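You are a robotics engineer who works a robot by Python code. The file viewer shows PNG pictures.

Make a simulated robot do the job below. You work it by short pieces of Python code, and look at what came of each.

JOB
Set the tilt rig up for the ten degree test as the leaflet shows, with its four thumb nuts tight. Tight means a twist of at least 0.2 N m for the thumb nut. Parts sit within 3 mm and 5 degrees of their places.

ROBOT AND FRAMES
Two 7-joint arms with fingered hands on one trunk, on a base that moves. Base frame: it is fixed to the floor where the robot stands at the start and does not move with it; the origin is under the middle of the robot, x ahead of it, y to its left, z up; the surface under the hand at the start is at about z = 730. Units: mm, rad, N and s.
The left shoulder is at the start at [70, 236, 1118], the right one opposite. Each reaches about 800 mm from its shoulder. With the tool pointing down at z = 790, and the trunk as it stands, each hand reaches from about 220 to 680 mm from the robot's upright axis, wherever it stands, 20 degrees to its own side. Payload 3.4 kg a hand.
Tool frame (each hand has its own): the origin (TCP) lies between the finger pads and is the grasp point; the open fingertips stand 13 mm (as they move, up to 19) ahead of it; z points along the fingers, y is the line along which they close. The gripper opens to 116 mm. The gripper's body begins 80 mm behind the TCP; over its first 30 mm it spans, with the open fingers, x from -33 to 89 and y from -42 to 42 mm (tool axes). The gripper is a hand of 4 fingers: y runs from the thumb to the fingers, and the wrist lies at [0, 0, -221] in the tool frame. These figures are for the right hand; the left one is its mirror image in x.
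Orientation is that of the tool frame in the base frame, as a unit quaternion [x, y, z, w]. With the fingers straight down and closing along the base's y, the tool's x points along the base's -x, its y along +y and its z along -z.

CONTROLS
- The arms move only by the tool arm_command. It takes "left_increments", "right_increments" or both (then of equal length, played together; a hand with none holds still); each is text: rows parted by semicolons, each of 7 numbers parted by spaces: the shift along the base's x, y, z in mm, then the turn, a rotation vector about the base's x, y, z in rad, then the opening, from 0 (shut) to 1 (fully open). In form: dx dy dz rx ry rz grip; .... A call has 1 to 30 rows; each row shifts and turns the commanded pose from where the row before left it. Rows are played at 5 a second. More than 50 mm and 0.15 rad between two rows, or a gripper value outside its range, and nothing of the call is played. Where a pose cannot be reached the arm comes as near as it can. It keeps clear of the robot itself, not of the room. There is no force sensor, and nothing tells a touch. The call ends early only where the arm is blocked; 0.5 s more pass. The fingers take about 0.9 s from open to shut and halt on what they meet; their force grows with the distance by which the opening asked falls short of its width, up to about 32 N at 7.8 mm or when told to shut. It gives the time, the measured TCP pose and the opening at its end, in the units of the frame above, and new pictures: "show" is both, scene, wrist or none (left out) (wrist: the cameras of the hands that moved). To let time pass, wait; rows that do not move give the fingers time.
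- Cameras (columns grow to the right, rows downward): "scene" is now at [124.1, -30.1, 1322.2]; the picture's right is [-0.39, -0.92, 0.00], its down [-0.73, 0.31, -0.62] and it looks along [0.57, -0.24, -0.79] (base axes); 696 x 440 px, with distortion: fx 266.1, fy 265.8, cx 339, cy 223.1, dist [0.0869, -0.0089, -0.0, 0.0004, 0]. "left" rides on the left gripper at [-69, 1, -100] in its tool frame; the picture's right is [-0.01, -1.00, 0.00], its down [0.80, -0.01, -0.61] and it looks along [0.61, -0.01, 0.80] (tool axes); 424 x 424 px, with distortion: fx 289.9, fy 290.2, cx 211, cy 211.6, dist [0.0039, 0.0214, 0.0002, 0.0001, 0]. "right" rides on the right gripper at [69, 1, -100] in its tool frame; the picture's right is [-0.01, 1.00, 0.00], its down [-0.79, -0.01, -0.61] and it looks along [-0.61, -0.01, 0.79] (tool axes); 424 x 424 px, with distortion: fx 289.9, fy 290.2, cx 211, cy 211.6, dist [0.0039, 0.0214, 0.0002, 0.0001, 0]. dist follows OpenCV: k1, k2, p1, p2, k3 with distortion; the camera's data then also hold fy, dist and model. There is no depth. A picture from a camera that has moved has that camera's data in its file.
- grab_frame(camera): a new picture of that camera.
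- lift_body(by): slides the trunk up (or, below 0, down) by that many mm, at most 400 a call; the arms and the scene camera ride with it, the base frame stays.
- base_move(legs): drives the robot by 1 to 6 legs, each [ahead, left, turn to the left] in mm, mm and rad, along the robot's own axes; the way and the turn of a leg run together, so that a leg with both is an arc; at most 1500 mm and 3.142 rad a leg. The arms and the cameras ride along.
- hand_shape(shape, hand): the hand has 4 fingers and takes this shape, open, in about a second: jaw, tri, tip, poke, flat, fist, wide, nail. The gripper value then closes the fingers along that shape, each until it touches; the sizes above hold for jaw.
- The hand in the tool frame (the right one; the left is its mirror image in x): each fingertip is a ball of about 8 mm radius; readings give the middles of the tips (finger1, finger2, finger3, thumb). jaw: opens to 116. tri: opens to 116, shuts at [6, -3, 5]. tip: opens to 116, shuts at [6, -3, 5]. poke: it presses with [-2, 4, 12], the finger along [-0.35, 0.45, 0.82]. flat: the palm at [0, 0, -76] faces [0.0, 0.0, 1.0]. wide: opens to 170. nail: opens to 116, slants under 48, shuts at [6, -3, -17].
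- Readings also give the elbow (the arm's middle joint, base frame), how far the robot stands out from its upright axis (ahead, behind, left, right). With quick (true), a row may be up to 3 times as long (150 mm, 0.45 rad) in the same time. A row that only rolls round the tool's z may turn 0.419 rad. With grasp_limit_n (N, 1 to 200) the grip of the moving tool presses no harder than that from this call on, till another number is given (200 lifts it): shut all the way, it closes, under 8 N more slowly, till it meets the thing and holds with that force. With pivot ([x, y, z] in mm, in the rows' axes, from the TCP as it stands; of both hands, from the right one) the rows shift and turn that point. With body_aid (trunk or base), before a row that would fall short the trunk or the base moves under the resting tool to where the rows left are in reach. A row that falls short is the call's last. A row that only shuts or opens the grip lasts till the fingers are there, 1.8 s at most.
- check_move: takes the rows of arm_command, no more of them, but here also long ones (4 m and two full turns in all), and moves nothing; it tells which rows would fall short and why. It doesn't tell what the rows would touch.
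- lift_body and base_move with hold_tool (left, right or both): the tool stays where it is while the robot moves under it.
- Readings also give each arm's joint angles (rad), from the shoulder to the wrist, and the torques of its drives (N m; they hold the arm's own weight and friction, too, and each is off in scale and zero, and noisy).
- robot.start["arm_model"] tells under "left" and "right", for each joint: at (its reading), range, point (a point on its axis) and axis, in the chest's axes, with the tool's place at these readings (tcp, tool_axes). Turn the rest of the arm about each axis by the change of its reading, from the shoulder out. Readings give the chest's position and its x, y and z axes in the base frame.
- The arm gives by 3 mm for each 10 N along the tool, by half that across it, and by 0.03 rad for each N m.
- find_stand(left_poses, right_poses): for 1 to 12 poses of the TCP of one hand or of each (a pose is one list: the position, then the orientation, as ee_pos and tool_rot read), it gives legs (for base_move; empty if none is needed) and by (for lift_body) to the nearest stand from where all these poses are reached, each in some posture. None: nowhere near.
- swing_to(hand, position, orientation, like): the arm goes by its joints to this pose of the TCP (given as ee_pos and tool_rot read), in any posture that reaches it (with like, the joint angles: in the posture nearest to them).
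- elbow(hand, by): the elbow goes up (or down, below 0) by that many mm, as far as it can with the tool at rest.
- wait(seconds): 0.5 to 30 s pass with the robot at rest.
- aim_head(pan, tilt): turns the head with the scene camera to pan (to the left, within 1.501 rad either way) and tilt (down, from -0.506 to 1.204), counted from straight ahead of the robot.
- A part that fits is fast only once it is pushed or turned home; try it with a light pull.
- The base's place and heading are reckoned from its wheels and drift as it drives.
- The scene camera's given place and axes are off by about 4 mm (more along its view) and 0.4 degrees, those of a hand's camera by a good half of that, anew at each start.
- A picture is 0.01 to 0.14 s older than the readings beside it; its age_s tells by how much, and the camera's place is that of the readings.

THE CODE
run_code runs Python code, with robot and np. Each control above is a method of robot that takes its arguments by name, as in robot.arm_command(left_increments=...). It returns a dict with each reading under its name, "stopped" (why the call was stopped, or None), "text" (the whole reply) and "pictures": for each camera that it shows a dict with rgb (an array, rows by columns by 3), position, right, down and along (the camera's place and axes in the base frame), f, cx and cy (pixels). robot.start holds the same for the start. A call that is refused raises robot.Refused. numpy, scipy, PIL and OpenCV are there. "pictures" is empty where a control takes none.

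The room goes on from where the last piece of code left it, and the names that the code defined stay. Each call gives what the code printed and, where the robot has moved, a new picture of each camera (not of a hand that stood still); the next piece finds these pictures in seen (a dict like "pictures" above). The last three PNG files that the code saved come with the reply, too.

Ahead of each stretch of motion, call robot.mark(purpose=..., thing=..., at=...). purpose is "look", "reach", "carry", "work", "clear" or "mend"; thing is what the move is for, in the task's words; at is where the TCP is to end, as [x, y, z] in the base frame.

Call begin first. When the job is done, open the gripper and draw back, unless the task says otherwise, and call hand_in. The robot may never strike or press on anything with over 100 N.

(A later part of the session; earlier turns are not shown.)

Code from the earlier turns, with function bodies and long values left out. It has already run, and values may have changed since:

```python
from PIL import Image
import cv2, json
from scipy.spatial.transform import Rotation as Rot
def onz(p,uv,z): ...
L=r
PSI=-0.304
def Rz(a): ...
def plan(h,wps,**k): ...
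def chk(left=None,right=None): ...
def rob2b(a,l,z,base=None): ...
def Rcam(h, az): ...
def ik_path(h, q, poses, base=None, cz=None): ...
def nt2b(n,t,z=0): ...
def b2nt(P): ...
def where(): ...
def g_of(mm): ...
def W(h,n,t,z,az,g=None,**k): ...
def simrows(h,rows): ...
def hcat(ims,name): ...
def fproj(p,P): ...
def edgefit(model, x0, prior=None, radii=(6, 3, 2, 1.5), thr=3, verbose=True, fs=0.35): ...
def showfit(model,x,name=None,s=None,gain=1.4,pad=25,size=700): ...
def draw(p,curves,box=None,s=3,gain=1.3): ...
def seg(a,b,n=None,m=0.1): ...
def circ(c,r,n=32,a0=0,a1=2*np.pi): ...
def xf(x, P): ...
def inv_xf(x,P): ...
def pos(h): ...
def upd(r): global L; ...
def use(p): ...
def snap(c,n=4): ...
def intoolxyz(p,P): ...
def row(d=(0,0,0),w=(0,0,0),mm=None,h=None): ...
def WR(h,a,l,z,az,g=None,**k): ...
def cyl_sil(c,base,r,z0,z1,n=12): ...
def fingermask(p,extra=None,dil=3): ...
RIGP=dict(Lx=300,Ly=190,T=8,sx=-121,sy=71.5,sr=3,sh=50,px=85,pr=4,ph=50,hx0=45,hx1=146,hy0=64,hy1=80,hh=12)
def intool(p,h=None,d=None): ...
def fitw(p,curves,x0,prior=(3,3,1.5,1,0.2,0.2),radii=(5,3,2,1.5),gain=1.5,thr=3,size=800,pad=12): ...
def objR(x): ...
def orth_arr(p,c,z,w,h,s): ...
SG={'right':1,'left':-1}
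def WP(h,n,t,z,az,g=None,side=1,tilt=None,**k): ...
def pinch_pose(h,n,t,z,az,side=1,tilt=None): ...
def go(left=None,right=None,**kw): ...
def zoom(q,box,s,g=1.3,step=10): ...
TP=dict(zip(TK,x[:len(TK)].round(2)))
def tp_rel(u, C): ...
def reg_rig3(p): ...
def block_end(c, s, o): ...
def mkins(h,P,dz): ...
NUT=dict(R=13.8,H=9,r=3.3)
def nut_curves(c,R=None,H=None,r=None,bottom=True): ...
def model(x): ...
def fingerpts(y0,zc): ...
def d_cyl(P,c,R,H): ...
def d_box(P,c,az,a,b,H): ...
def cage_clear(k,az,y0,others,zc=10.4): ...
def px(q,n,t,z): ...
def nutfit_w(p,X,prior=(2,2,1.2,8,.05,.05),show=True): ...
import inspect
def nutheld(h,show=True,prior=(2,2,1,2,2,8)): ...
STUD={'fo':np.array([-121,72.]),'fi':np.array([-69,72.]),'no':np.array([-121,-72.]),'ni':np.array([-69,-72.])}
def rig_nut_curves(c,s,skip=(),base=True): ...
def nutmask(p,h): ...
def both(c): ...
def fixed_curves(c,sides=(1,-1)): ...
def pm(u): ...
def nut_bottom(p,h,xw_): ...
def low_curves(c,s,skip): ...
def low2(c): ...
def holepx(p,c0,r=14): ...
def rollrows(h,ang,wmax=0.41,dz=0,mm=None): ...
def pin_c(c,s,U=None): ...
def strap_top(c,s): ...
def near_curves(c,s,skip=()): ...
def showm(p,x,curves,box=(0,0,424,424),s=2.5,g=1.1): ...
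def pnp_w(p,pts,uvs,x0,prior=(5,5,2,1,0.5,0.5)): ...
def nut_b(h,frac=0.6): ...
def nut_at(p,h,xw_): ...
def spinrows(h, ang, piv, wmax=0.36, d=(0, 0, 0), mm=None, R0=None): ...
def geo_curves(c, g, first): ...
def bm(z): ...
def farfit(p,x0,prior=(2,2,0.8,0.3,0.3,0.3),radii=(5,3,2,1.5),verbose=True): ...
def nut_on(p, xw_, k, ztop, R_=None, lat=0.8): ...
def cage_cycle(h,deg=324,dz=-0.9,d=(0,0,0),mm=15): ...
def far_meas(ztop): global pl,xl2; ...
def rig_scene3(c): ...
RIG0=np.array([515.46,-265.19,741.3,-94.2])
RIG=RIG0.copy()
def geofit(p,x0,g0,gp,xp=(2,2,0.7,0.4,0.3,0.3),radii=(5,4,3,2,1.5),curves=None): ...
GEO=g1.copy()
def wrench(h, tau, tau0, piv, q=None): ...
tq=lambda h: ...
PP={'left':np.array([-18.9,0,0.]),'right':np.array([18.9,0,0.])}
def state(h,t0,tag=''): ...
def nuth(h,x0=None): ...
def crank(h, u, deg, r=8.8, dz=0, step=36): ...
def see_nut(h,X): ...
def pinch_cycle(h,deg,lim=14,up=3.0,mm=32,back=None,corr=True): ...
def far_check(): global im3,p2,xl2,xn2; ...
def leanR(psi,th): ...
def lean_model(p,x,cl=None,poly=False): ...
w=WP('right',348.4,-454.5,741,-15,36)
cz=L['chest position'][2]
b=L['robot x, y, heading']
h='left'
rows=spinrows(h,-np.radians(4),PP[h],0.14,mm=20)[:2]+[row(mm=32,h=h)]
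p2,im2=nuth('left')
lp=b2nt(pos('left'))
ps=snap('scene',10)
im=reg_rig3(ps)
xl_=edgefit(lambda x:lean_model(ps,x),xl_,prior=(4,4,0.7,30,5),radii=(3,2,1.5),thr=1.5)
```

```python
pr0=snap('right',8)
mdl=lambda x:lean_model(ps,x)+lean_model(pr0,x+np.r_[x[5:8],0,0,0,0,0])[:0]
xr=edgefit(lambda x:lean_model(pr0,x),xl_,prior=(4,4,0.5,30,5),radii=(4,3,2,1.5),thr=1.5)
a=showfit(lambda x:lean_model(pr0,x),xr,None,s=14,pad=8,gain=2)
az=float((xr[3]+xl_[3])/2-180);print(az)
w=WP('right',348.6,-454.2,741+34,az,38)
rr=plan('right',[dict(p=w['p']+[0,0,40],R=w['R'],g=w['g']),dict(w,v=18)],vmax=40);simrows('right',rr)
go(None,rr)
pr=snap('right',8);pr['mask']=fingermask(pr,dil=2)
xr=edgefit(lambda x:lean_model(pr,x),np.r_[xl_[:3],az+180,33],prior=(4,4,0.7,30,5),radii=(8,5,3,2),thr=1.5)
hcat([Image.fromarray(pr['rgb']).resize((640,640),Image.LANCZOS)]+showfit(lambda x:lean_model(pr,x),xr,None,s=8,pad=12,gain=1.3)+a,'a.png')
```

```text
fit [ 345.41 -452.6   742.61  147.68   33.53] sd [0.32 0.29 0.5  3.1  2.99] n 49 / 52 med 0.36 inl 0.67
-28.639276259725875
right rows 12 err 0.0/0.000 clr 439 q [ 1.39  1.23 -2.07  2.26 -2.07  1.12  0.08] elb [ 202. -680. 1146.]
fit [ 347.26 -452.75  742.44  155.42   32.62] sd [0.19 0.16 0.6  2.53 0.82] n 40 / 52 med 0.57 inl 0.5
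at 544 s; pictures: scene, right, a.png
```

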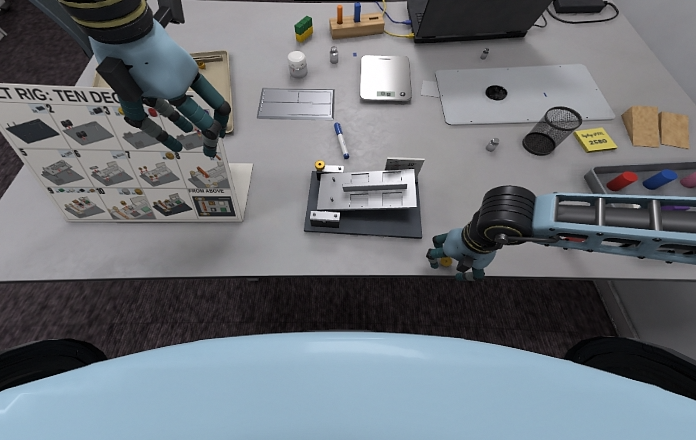

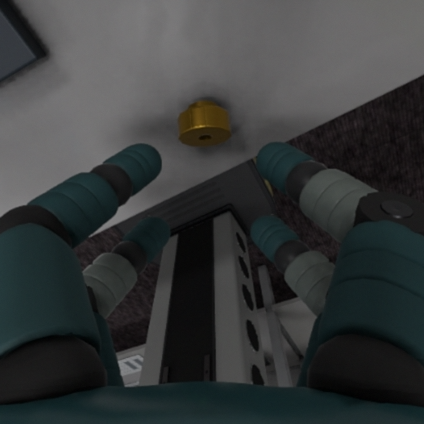

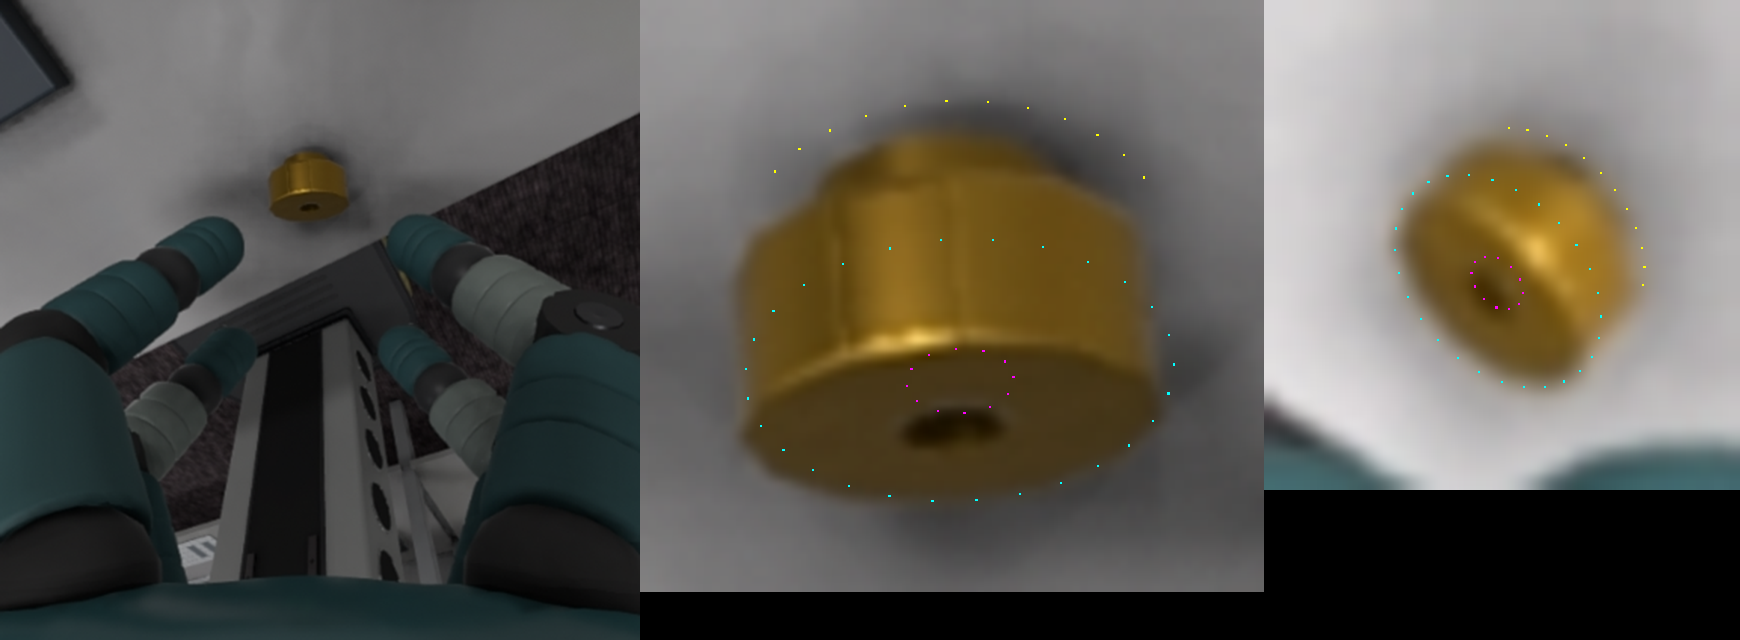

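```python
def nut_full(c,R=13.2,H=10,rh=7.5,T=15):
    out=nut_curves(c,R=R,H=H);a=np.arctan2(c[1],c[0]);el=np.arctan2(c[2],np.hypot(c[0],c[1]))
    if (T-H)/np.tan(max(el,0.05))>R-rh+0.8: out.append(circ([0,0,-T],rh,8,a-0.8,a+0.8))
    return out
def lm(x,p=None,cl=None):
    p=p or pr;R=leanR(x[3],x[4])*Rz(np.radians(x[5]));X=nt2b(*x[:3])
    return [(p,R.apply(C)+X) for C in nut_full(cl,13.2,x[6],7.5,x[7])]
X0=b2nt(onz(pr,(204.7,136.6),739.5)[0]);best=None
import io,contextlib
for ph in (0,7.5,15,22.5):
    x0=np.r_[X0,155,46,ph,10,15];cl=(leanR(155,46)*Rz(np.radians(ph))).inv().apply(pr['position']-nt2b(*X0));f=io.StringIO()
    with contextlib.redirect_stdout(f): x=edgefit(lambda x:lm(x,cl=cl),x0,prior=(3,3,2,10,6,8,1,1),radii=(4,3,2,1.5),thr=1.5)
    s=float(f.getvalue().split('med')[1].split()[0])-float(f.getvalue().split('inl')[1]);print(f.getvalue(),end='')
    if best is None or s<best[0]: best=(s,x,cl)
xr,cl=best[1:]
hcat(showfit(lambda x:lm(x,cl=cl),xr,None,s=11,pad=10,gain=1.6),'a.png')
Cw=nt2b(*xr[:3])+leanR(*xr[3:5]).apply([0,0,-xr[6]/2]);print(b2nt(Cw),intoolxyz(pr,Cw))
```

```text
fit [ 344.45 -450.63  741.42  157.47   46.31   -6.96   10.29   15.41] sd [0.31 0.18 0.83 0.44 0.31 2.09 0.13 0.16] n 107 / 108 med 0.13 inl 0.91
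fit [ 344.54 -450.69  741.68  157.35   46.3    -5.54   10.25   15.38] sd [0.31 0.19 0.85 0.44 0.32 2.11 0.13 0.17] n 107 / 108 med 0.12 inl 0.93
fit [ 344.27 -450.57  740.97  157.62   46.16   21.33   10.32   15.49] sd [0.28 0.18 0.77 0.45 0.3  1.98 0.14 0.16] n 113 / 113 med 0.13 inl 0.88
fit [ 344.41 -450.62  741.33  157.53   46.3    22.23   10.3    15.43] sd [0.3  0.18 0.82 0.45 0.31 2.09 0.13 0.16] n 108 / 108 med 0.14 inl 0.89
[ 347.96 -452.11  738.14] [18.92 -2.35 40.03]
at 544 s; pictures: a.png
```

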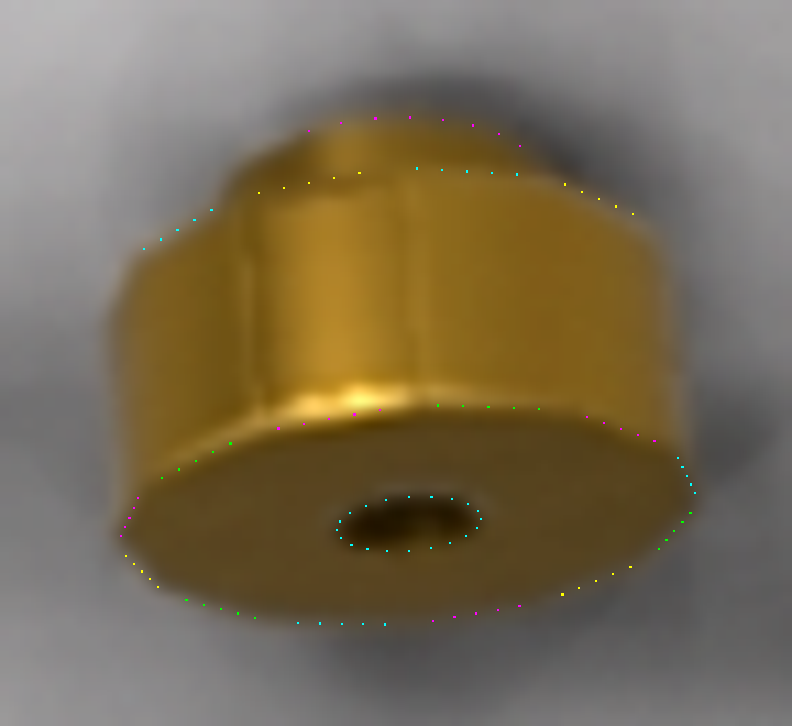

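```python
Cw=pr['position']+(Cw-pr['position'])*0.97;print(b2nt(Cw))
use(pr);R=Rcam('right',np.radians(-22.5)+PSI)
P=Cw-R.apply([17.9,-0.2,4.8])
go(None,plan('right',[dict(p=P+[0,0,16],R=R,g=g_of(37),v=12),dict(p=P+[0,0,0.5],R=R,v=7)]))
pr=snap('right',8);pr['mask']=fingermask(pr,dil=2)
x0=xr.copy();x0[6:]=[10.3,15.4];x0[:3]=b2nt(pr['position']+(Cw+leanR(*xr[3:5]).apply([0,0,5])-pr['position'])/0.97)
cl=(leanR(*x0[3:5])*Rz(np.radians(x0[5]))).inv().apply(pr['position']-nt2b(*x0[:3]))
xr2=edgefit(lambda x:lm(x,cl=cl),x0,prior=(3,3,2,3,2,4,.05,.05),radii=(5,3,2,1.5),thr=1.5)
C2=nt2b(*xr2[:3])+leanR(*xr2[3:5]).apply([0,0,-5.15]);C2=pr['position']+(C2-pr['position'])*0.97;print(b2nt(C2),intoolxyz(pr,C2),L['right_ee_pos'],L['right_fingertips'],L['right_joint torques'])
hcat([Image.fromarray(np.clip(pr['rgb']*1.5,0,255).astype(np.uint8)).resize((700,700),Image.LANCZOS)]+showfit(lambda x:lm(x,cl=cl),xr2,None,s=9,pad=10,gain=1.6),'a.png')
```

```text
[ 349.33 -452.97  742.35]
fit [ 343.88 -451.65  743.63  156.06   45.64   -4.9    10.29   15.4 ] sd [0.21 0.11 0.4  0.35 0.23 2.06 0.04 0.05] n 108 / 108 med 0.13 inl 0.86
[ 348.85 -453.88  743.34] [15.92 -0.11  6.92] [-19.9, -443.5, 749.1] [[18.8, 27.3, 5.2], [-19.1, 27.4, 4.9], [-18.4, -27.0, 5.8], [18.9, -27.4, 4.6]] [7.08, 1.41, 4.59, 1.94, 0.03, -0.04, -0.02]
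at 546 s; pictures: scene, right, a.png
```

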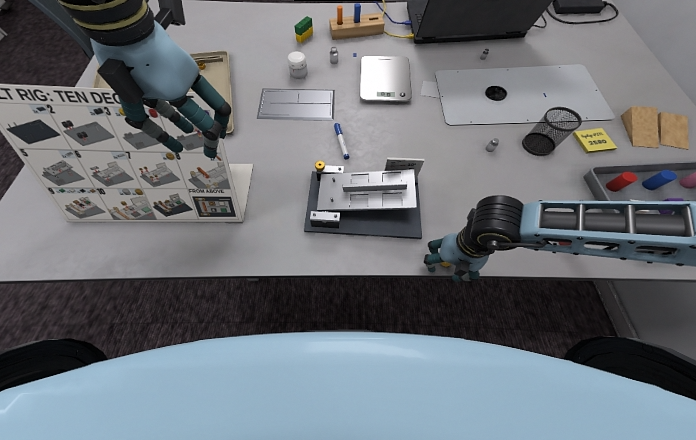

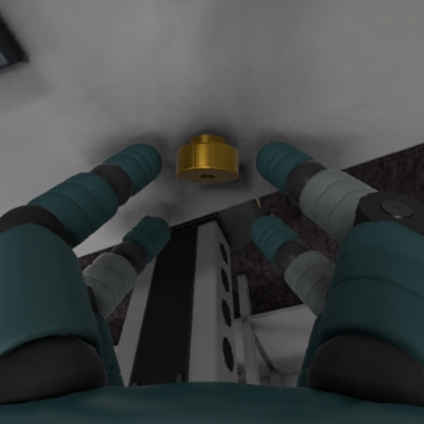

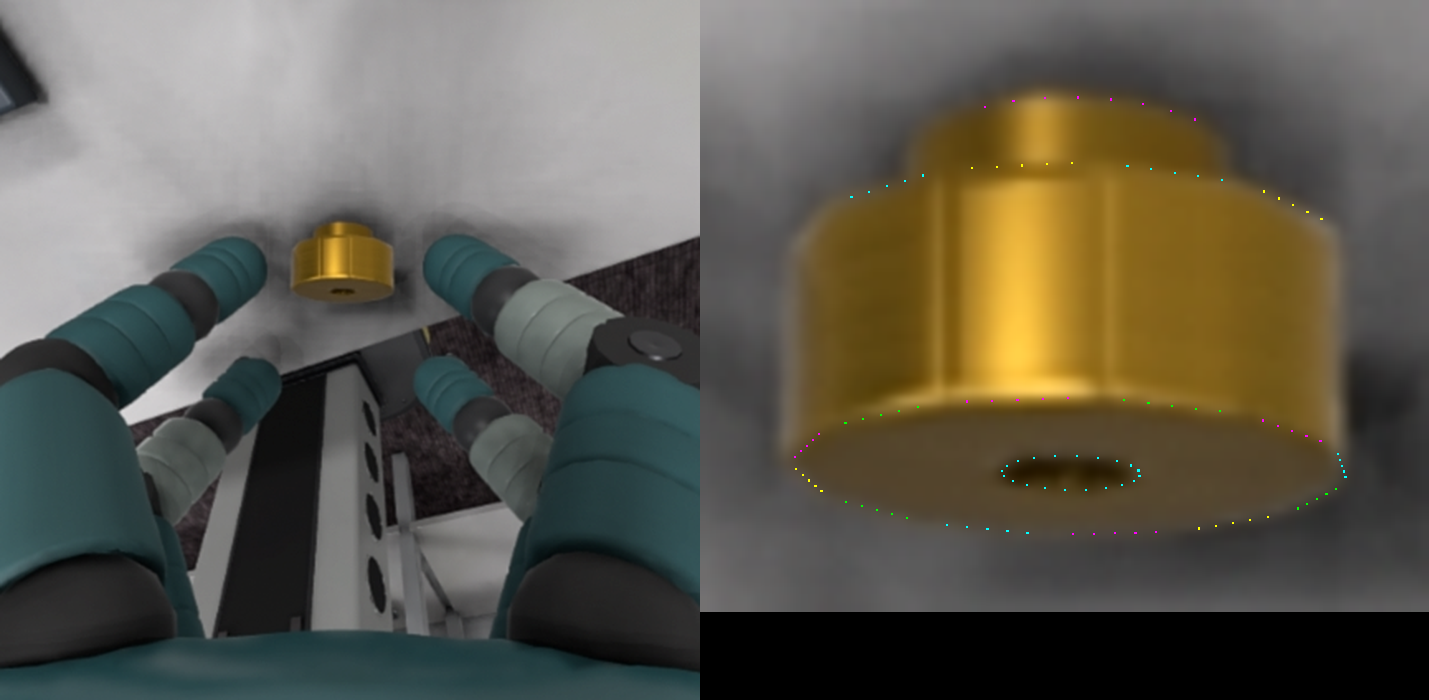

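```python
def Rlean(h,az,phi): return Rcam(h,np.radians(az)+PSI)*Rot.from_rotvec([0,-np.radians(phi)*SG[h],0])
def pivrows(h,R0,R1,piv,d=(0,0,0),wmax=0.12,mm=None):
    w=(R1*R0.inv()).as_rotvec();n=int(np.ceil(np.linalg.norm(w)/wmax+1));f=np.ones(n);f[0]=f[-1]=0.5;f/=f.sum();v=R0.apply(piv);out=[]
    for x in f:
        v2=Rot.from_rotvec(w*x).apply(v);out.append(row(v-v2+np.array(d)*x,w*x,mm=mm,h=h));v=v2
    return out
h='right';d=R.apply([-1.8,-0.1,0]);d[2]=-1.8
go(None,[row(d,mm=30,h=h),row(mm=19,h=h),row(mm=19,h=h),row(mm=19,h=h)],grasp_limit_n=10)
print(L['right_fingertips'],L['clock'])
pr=snap('right',6);pr['mask']=fingermask(pr,dil=2);a=zoom(pr,(140,110,280,220),5,2.0)
R1=Rlean(h,-22.5,20)
go(None,[row((0,0,1.0),h=h)]+pivrows(h,R,R1,[18.9,0,4.5],(0,0,0.3)))
print(L['right_fingertips'],L['right_ee_pos'],L['right_joint torques'])
pr=snap('right',6);b=zoom(pr,(140,110,280,220),5,2.0)
hcat([a,b],'a.png')
```

```text
[[18.7, 18.0, 3.2], [-18.9, 11.0, 2.9], [-18.9, -10.7, 1.5], [19.1, -17.4, 4.6]] 547.9
[[19.3, 17.2, 5.2], [-18.9, 13.8, 4.2], [-18.8, -14.0, 3.9], [19.1, -17.4, 4.6]] [-18.4, -444.3, 756.1] [9.2, 1.54, 4.96, 1.63, 0.18, 0.11, 0.02]
at 549 s; pictures: scene, right, a.png
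```

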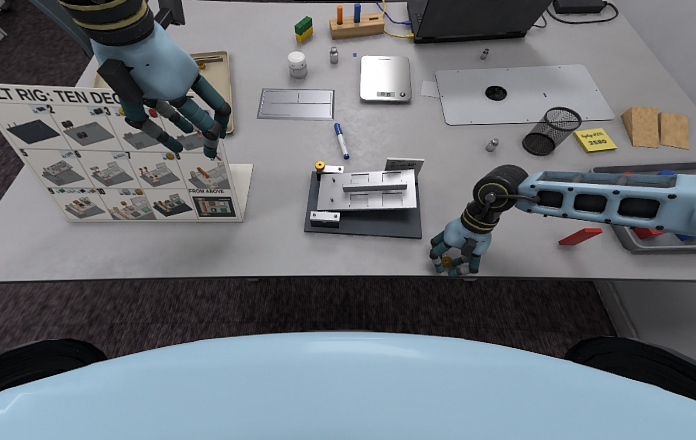

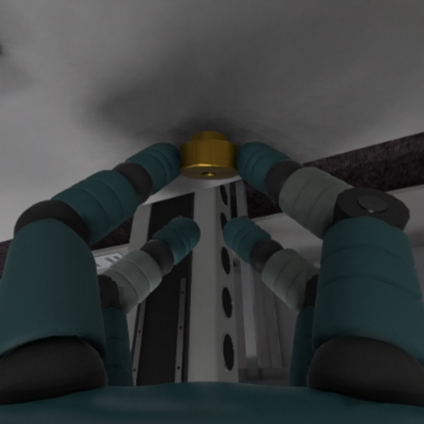

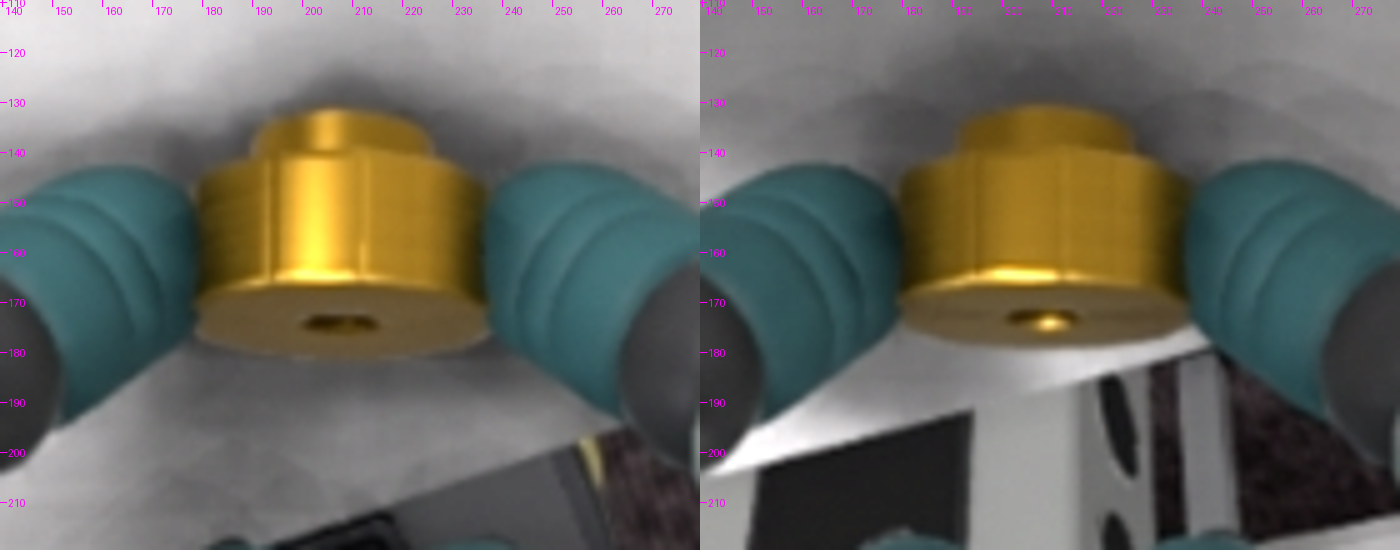

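```python
go(None,[row((0,0,-1.6),h=h),row(mm=26,h=h),row(mm=31,h=h),row(mm=33,h=h),row(mm=33,h=h)])
print(L['right_fingertips'],L['right_ee_pos'])
pr=snap('right',6);pr['mask']=fingermask(pr,dil=2)
NUT['H']=9.9;NUT['T']=15.0
X0=pr['tp']+pr['tR'].apply([17.9,0,4.8])+Rz(np.radians(-22.5)+PSI).apply([5,0,0]);X0[2]=745.3
hcat([zoom(pr,(120,90,300,230),5,2.0)],'b.png')
XN,im=nutfit_w(pr,np.r_[b2nt(X0),0],prior=(2,2,0.8,8,.05,.05));print(intoolxyz(pr,xf(XN,[[0,0,-5]])[0]))
hcat([im],'a.png')
```

```text
[[19.1, 24.4, 5.1], [-18.5, 24.9, 5.0], [-18.5, -24.1, 5.3], [18.8, -25.0, 4.9]] [-20.2, -443.3, 754.3]
fit [ 351.77 -455.47  743.52    0.83   -0.     -0.01] sd [0.18 0.08 0.19 1.34 0.05 0.05] n 100 / 100 med 0.3 inl 0.74
[22.22  0.16  8.35]
at 551 s; pictures: scene, right, b.png, a.png
```

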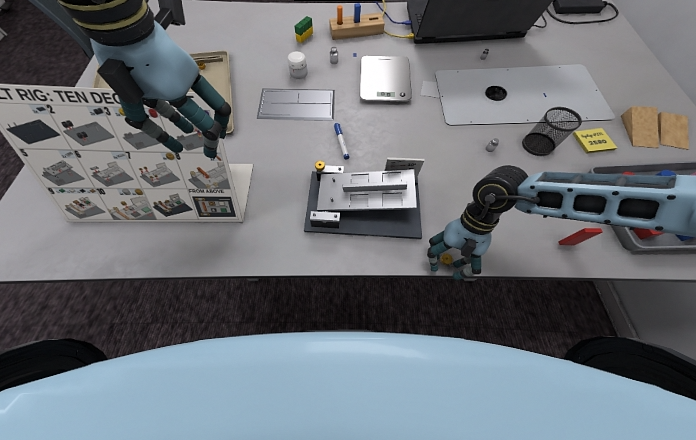

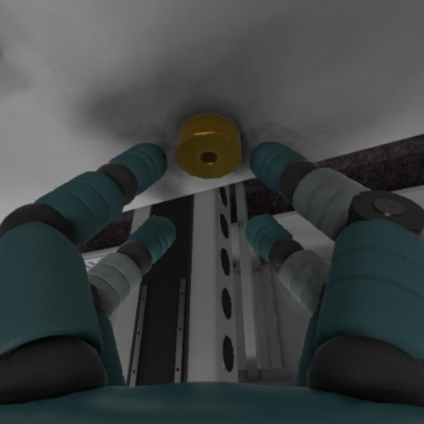

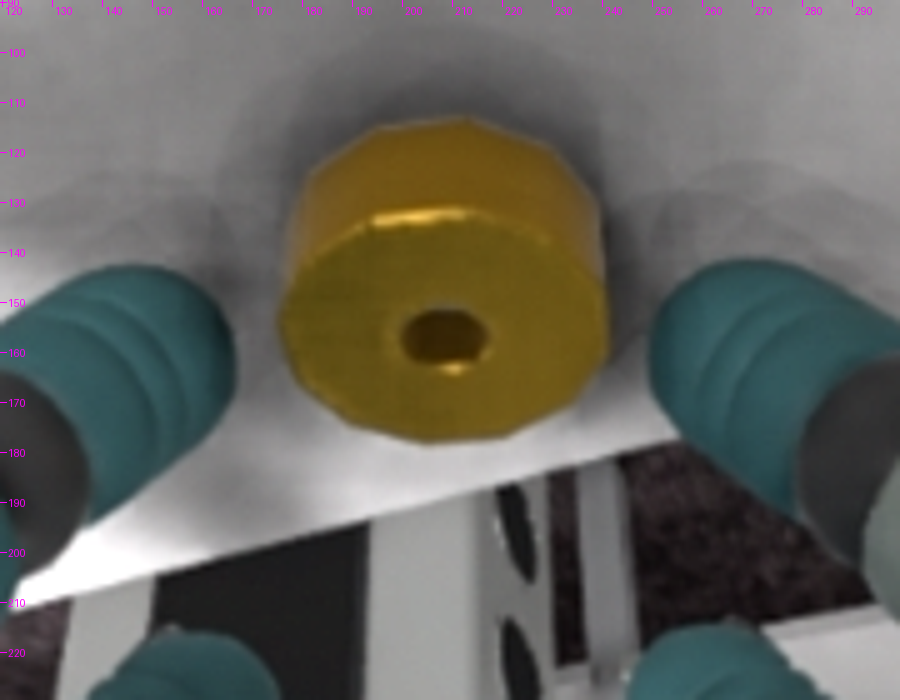

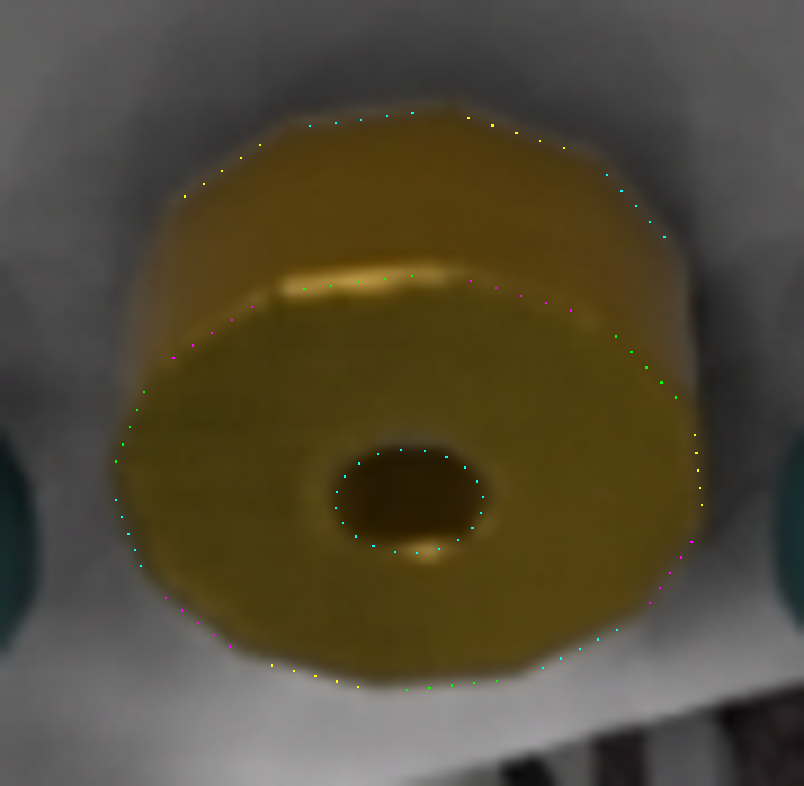

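```python
NUT['R']=13.0
XN,im=nutfit_w(pr,XN,prior=(2,2,1.5,8,.05,.05))
PHI=18;NPC={'right':np.array([17.9,-0.2,4.3]),'left':np.array([-18.3,0.5,4.0])}   # where the point 4 mm under the nut's top should lie
use(pr);R=Rlean('right',-14.2,PHI);P=xf(XN,[[0,0,-4]])[0]-R.apply(NPC['right']);print(P-pos('right'))
rr=plan('right',[dict(p=P,R=R,g=g_of(32),v=5)],wmax=0.1)
go(None,rr)
pr=snap('right',6);pr['mask']=fingermask(pr,dil=2);XN,im=nutfit_w(pr,XN,prior=(2,2,1.5,8,.05,.05));e=intoolxyz(pr,xf(XN,[[0,0,-4]])[0])-NPC['right'];print(e,L['right_joint torques'])
hcat([im],'a.png')
```

```text
fit [ 352.53 -455.83  744.37    0.44   -0.     -0.01] sd [0.18 0.09 0.2  1.35 0.05 0.05] n 100 / 100 med 0.26 inl 0.75
[ 0.44 -4.28 -3.92]
fit [ 351.65 -456.38  745.74    0.18    0.      0.01] sd [0.21 0.06 0.2  1.3  0.05 0.05] n 105 / 105 med 0.22 inl 0.76
[ 0.61  0.24 -0.1 ] [8.43, 2.49, 4.05, 1.23, -0.08, 0.23, 0.04]
at 553 s; pictures: scene, right, a.png
```

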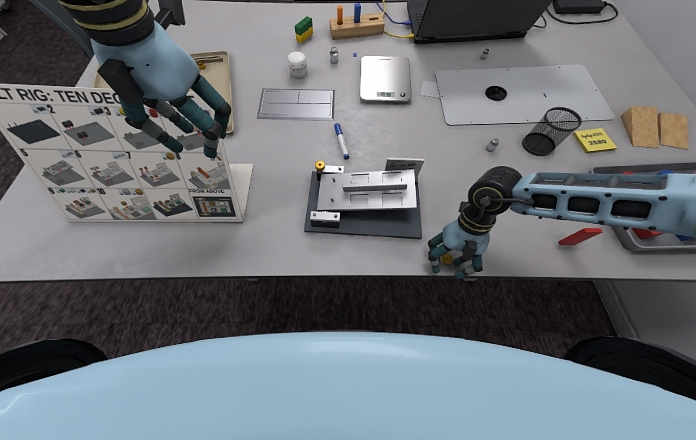

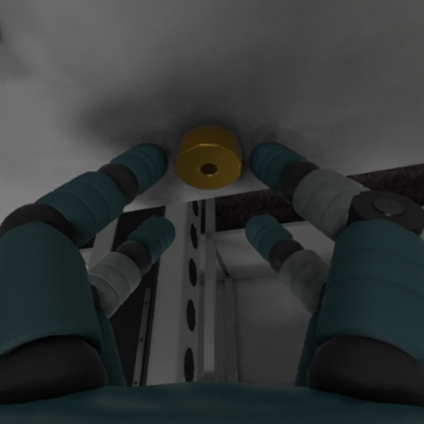

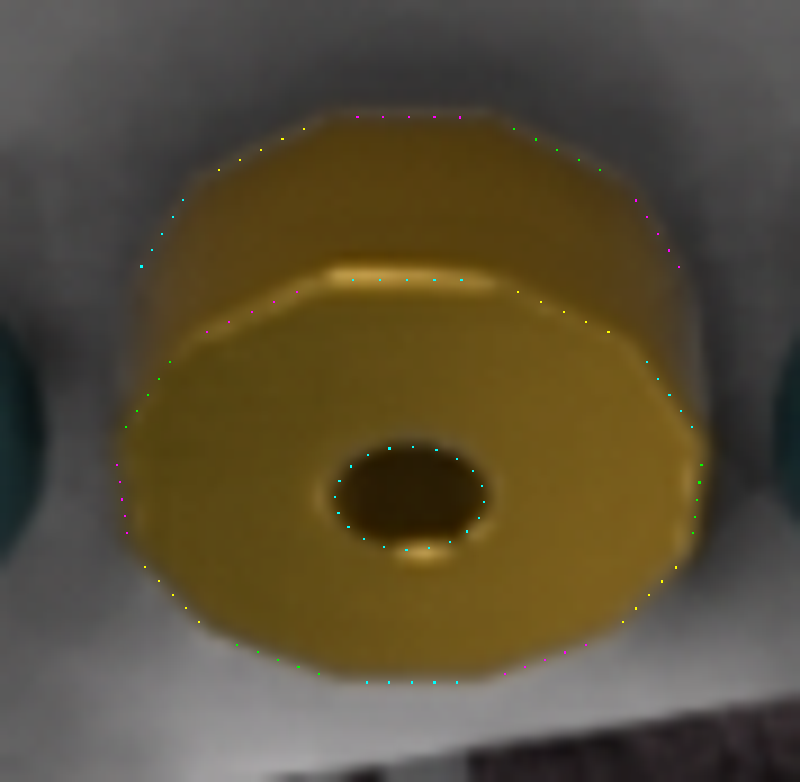

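```python
NH={}
def nR(x): return (Rot.from_rotvec(np.radians([x[3],x[4],0]))*Rz(np.radians(x[5]))).as_matrix()@np.diag([1,-1,-1.])
def nhold(h,x0=None,prior=(2,2,1.5,3,3,8),p=None):
    p=p or snap(h,6);q=intool(p);q['mask']=fingermask(p,dil=2);x0=NH[h] if x0 is None else x0;best=None
    for ph in (0,7.5,15,22.5):
        x1=np.array(x0,float);x1[5]=ph;cs=nut_curves(nR(x1).T@(q['position']-x1[:3]));f=io.StringIO()
        mdl=lambda x,cs=cs:[(q,C@nR(x).T+x[:3]) for C in cs]
        with contextlib.redirect_stdout(f): x=edgefit(mdl,x1,prior=prior,radii=(4,3,2,1.5),thr=1.5)
        s=float(f.getvalue().split('med')[1].split()[0])-float(f.getvalue().split('inl')[1])
        if best is None or s<best[0]:best=(s,x,mdl,f.getvalue())
    print(best[3],end='');NH[h]=best[1];return p,showfit(best[2],best[1],None,gain=1.6,size=600)[0]
def npt(h,dz): return NH[h][:3]+nR(NH[h])@np.array([0,0,-dz])
def n0(h,phi): return np.r_[NPC[h]+Rot.from_rotvec([0,np.radians(phi)*SG[h],0]).apply([0,0,-4]),0,phi*SG[h],0]
d=R.apply([0.5,0.2,0]);d[2]=0
go(None,[row(d,mm=28,h=h)]+[row(mm=17,h=h)]*3,grasp_limit_n=12)
p1,im1=nhold('right',n0('right',PHI))
robot.mark(purpose="carry",thing="thumb nut",at=[float(v) for v in xf(np.r_[RIG,0,0],[[*STUD['ni'],70]])[0]])
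go(None,[row((0,0,4),h=h),row((0,0,8),h=h),row((0,0,8),h=h)])
p2,im2=nhold('right');print(L['right_fingertips'])
hcat([im1,im2],'a.png')
xw=np.r_[RIG,0,0];Xs=xf(xw,[[*STUD['ni'],57]])[0]
for az in (131,90,45,0,-45,-90,-114):
    R_=Rlean('right',az,PHI);o=ik_path('right',L['right_joint angles'] if az==131 else q_,[(Xs-R_.apply(NPC['right']),R_)]);q_=o[-1]['q'];print(az,round(max(s['ep'] for s in o),1),q_.round(2),b2nt(o[-1]['pts'][3]).round())
```

```text
fit [16.87 -0.37 -0.24  0.17 18.65 10.48] sd [0.17 0.06 0.34 0.5  0.35 1.4 ] n 85 / 100 med 0.15 inl 0.79
fit [17.38 -0.13 -0.2   1.62 18.58 11.39] sd [0.14 0.05 0.31 0.49 0.35 1.26] n 90 / 105 med 0.16 inl 0.81
[[18.7, 17.1, 4.3], [-19.1, 5.7, 1.3], [-19.5, -8.1, 1.8], [18.9, -17.9, 4.0]]
131 0.0 [ 1.53  0.05 -2.03  1.54 -1.82  1.34 -2.28] [ 367. -419. 1155.]
90 0.0 [ 1.45 -0.   -1.95  1.34 -1.66  1.48 -1.76] [ 364. -405. 1137.]
45 0.0 [ 1.39  0.03 -1.86  1.21 -1.51  1.52 -1.16] [ 361. -411. 1121.]
0 0.0 [ 1.35  0.14 -1.79  1.26 -1.41  1.41 -0.48] [ 360. -443. 1113.]
-45 0.0 [ 1.34  0.3  -1.78  1.45 -1.45  1.17  0.3 ] [ 354. -486. 1112.]
-90 0.0 [ 1.37  0.4  -1.84  1.66 -1.69  0.95  1.26] [ 348. -512. 1120.]
-114 0.0 [ 1.38  0.41 -1.85  1.74 -1.9   0.95  1.85] [ 348. -514. 1120.]
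at 556 s; pictures: scene, right, a.png
```

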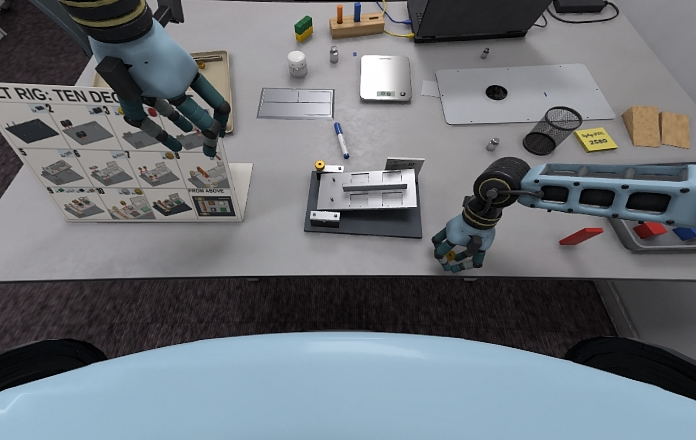

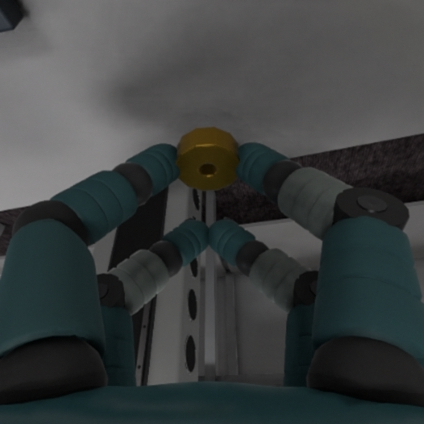

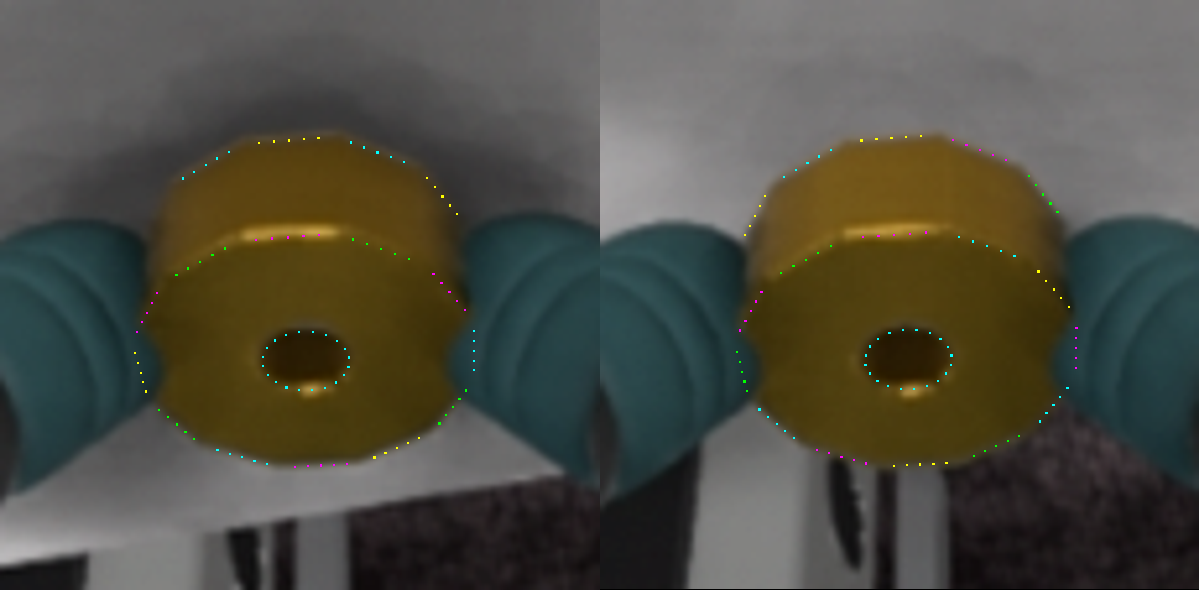

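```python
AZ0=125;R=Rlean('right',AZ0,18.6);P=xf(xw,[[*STUD['ni'],52+17]])[0]-R.apply(npt('right',15))
p0_=pos('right');Rm=Rlean('right',10,18.6);Rn=Rlean('right',108,18.6)
rr=plan('right',[dict(p=np.r_[p0_[:2]+(P-p0_)[:2]*0.12,862],R=Rm,v=30),dict(p=P+[0,0,45],R=Rn,v=35),dict(p=P,R=R,v=16)],wmax=0.145);simrows('right',rr)
go(None,rr)
pr,im1=nhold('right')
def nmask(p,h):
    q=intool(p);uv=fproj(q,np.vstack([circ([0,0,0],13.5,24),circ([0,0,-10],13.5,24),circ([0,0,-15],8,12)])@nR(NH[h]).T+NH[h][:3])
    m=fingermask(p,dil=0).astype(np.uint8);m=cv2.morphologyEx(m,cv2.MORPH_OPEN,np.ones((5,5)));m[:125]=0
    o=np.zeros((424,424),np.uint8);cv2.fillConvexPoly(o,cv2.convexHull(uv.round().astype(np.int32)),1);dv=9 if h=='right' else 0
    for s in(1,-1):
        for poly in ([[25,133],[60,133],[115,160],[160,168],[212,215],[212,424],[60,424],[88,270],[78,215],[25,178]],[[0,205],[20,203],[100,250],[90,424],[62,424],[62,285],[0,238]]):
            cv2.fillPoly(o,[np.array([[210+s*a,b+dv] for a,b in poly],np.int32)],1)
    o[340+3*dv:]=1
    p['mask']=cv2.dilate(o|m,np.ones((7,7)))>0;return p['mask']
nmask(pr,'right')
def near_geo(c,g,s=-1,studs=('ni','no'),pins=(-1,)):
    # g: plate x,y,z,yaw ; strap x,y,z,yaw ; studs x,y,top
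    U=np.array([-95+g[0],g[1],31.3+g[2],10,g[3],0])
    out=[tp_rel(U,C) for C in [seg([-20,s*55,0],[200,s*55,0],60,0.02),seg([TP['x0'],-55,0],[TP['x0'],55,0],30,0.03),seg([-20,-s*55,0],[200,-s*55,0],60,0.02)]]
    so=np.array([-95+g[4],s*72+g[5],44+g[6]]);a,b=36.05,10.8;Rs=Rz(np.radians(g[7]))
    for P_,Q,n_ in (([-a,b],[a,b],24),([-a,-b],[a,-b],24),([a,-b],[a,b],10),([-a,-b],[-a,b],10)): out.append(Rs.apply(seg([*P_,-.3],[*Q,-.3],n_,0.04))+so)
    for k in studs:
        sb=np.array([-95+g[8]+(26 if k[1]=='i' else -26),s*72+g[9],0]);out+=cyl_sil(c,sb,2.9,46.5,50+g[10],6);out.append(circ(sb+[0,0,51+g[10]],2.2,12))
    a_,b_=RIGP['Lx']/2,RIGP['Ly']/2
    out+=[seg([-a_,s*b_,0 if s*c[1]<b_ else -10],[a_,s*b_,0 if s*c[1]<b_ else -10],70,0.01),seg([-a_,-b_,0 if c[0]>-a_ else -10],[-a_,b_,0 if c[0]>-a_ else -10],40,0.02)]
    return out
GN=np.r_[GEO[:4],-0.8,0.7,-0.25,0,-0.8,0.7,1.5]
cs=near_geo(inv_xf(xw,pr['position']),GN)
hcat([draw(pr,[xf(xw,C) for C in cs],np.array([0,0,424,424]),2.6,1.2),im1],'a.png')
```

```text
right rows 20 err 0.0/0.000 clr 201 q [ 1.55  0.06 -1.98  1.55 -1.79  1.42 -2.21] elb [ 367. -421. 1162.]
fit [18.13 -0.35  0.17  0.05 16.53 10.02] sd [0.16 0.05 0.33 0.49 0.4  1.39] n 84 / 100 med 0.15 inl 0.88
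at 560 s; pictures: scene, right, a.png
```

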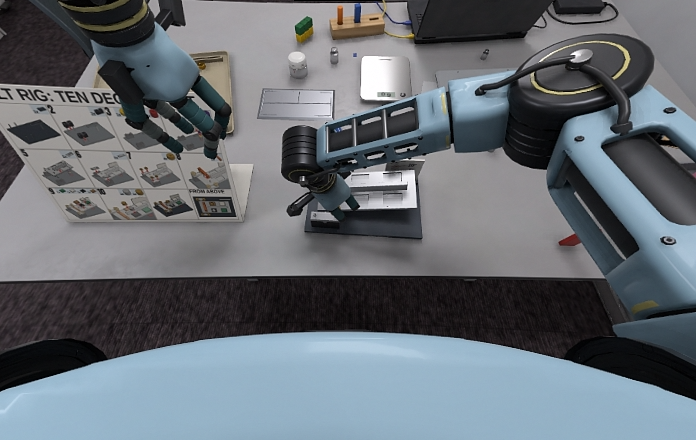

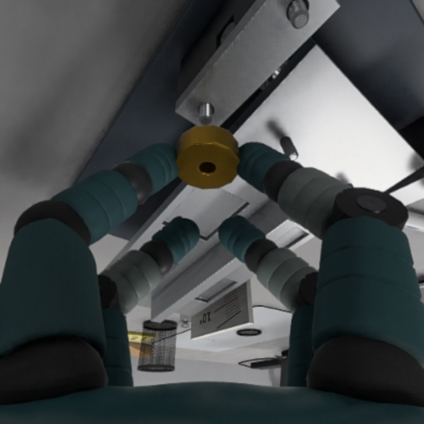

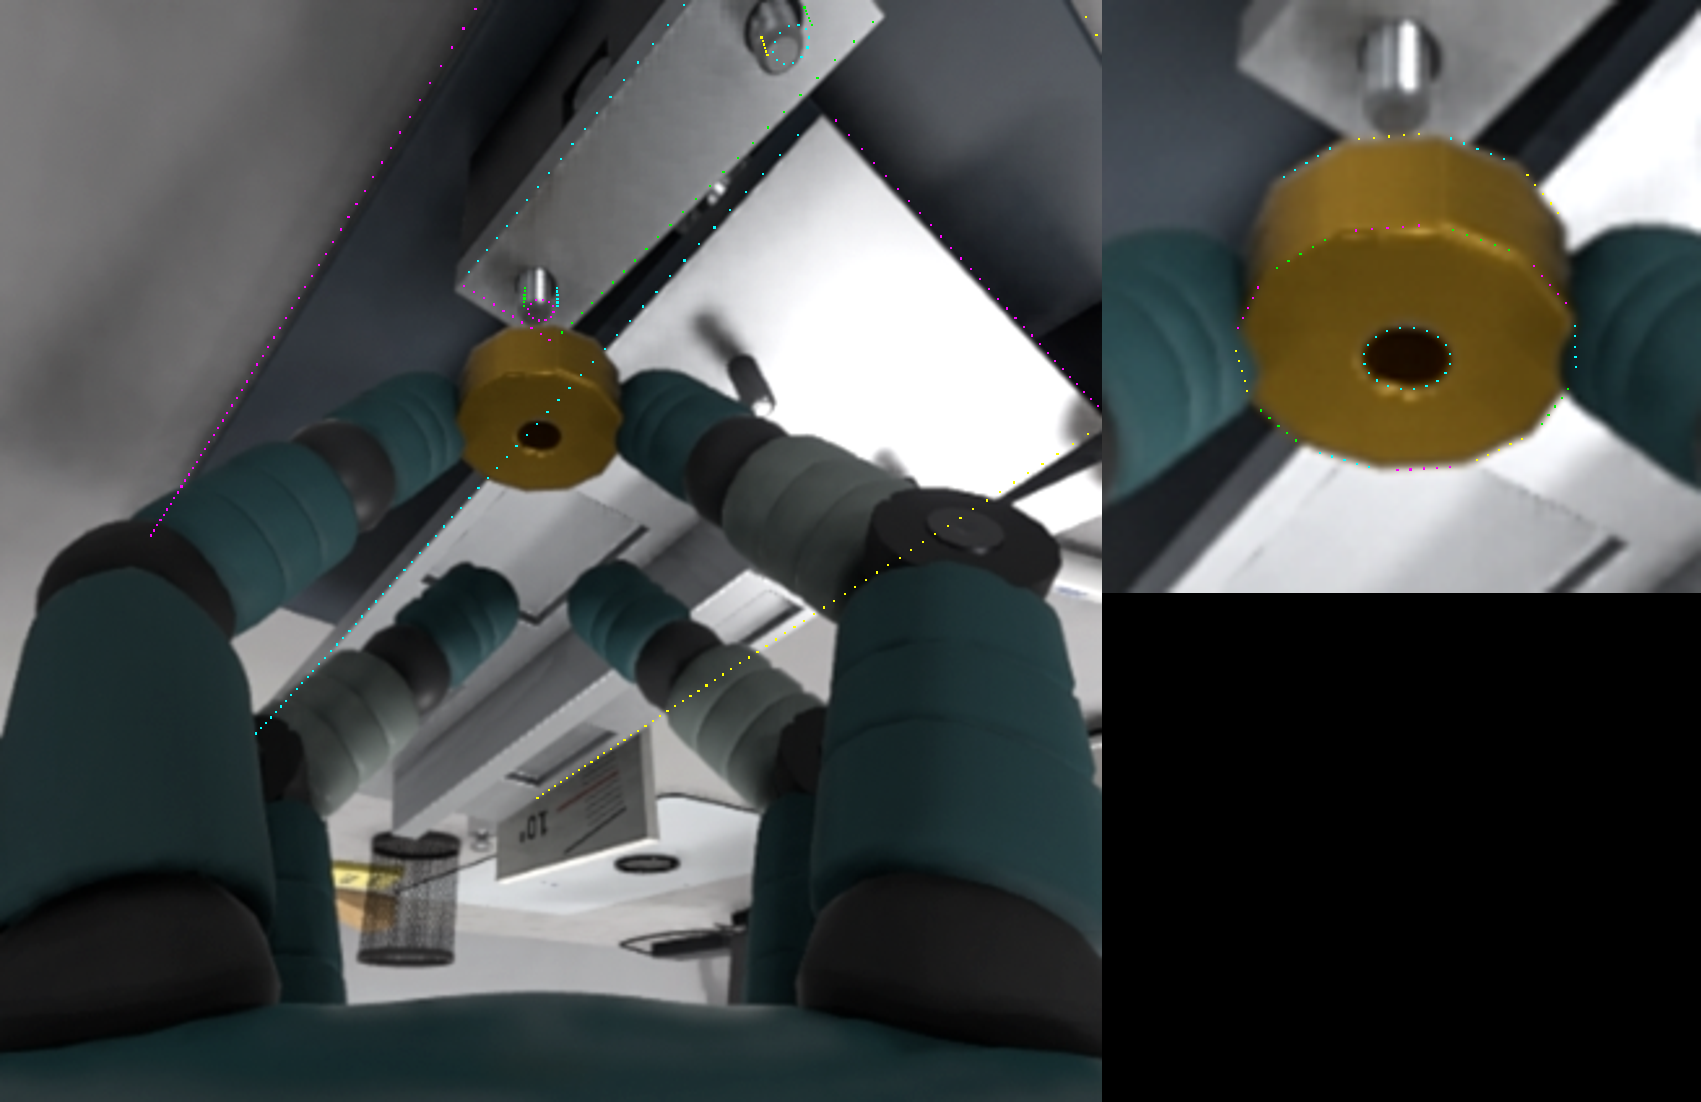

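```python
print(L['right_fingertips'])
gp=np.array([0.7,2,0.5,0.5, 1,1.5,0.2,1.5, 0.7,0.7,0.4])
GN1,xr_,im=geofit(pr,xw,GN,gp,xp=(2,2,0.8,0.4,0.3,0.3),curves=near_geo,radii=(6,4,3,2,1.5))
def nb(p,h,xw_,dz=15): return inv_xf(xw_,p['tp']+p['tR'].apply(npt(h,dz)))
def ntilt(p,h,xw_): a=objR(xw_).inv().apply(p['tR'].apply(nR(NH[h])[:,2]));return np.degrees(a[:2])
print(nb(pr,'right',xr_),ntilt(pr,'right',xr_),'stud',-69+GN1[8],-72+GN1[9])
hcat([im,draw(pr,[xf(xr_,C) for C in near_geo(inv_xf(xr_,pr['position']),GN1)],np.array([170,85,245,140]),9,1.2)],'a.png')
```

```text
[[19.3, 18.7, 4.8], [-18.6, 11.7, 3.7], [-18.8, -13.1, 3.7], [19.0, -19.5, 5.1]]
fit [  -1.08    1.75   -1.02   -0.39   -0.48    0.83   -0.25   -0.38   -0.58    0.6     1.63  515.72 -265.86  741.96  -93.98    0.06    0.25] sd [0.15 0.37 0.42 0.11 0.25 0.21 0.19 0.16 0.21 0.24 0.34 0.09 0.11 0.27 0.09 0.15 0.08] n 187 / 376 med 0.11 inl 0.91
[-71.16 -71.47  66.85] [-1.98 -1.13] stud -69.58444663985931 -71.40421688738836
at 560 s; pictures: a.png
```

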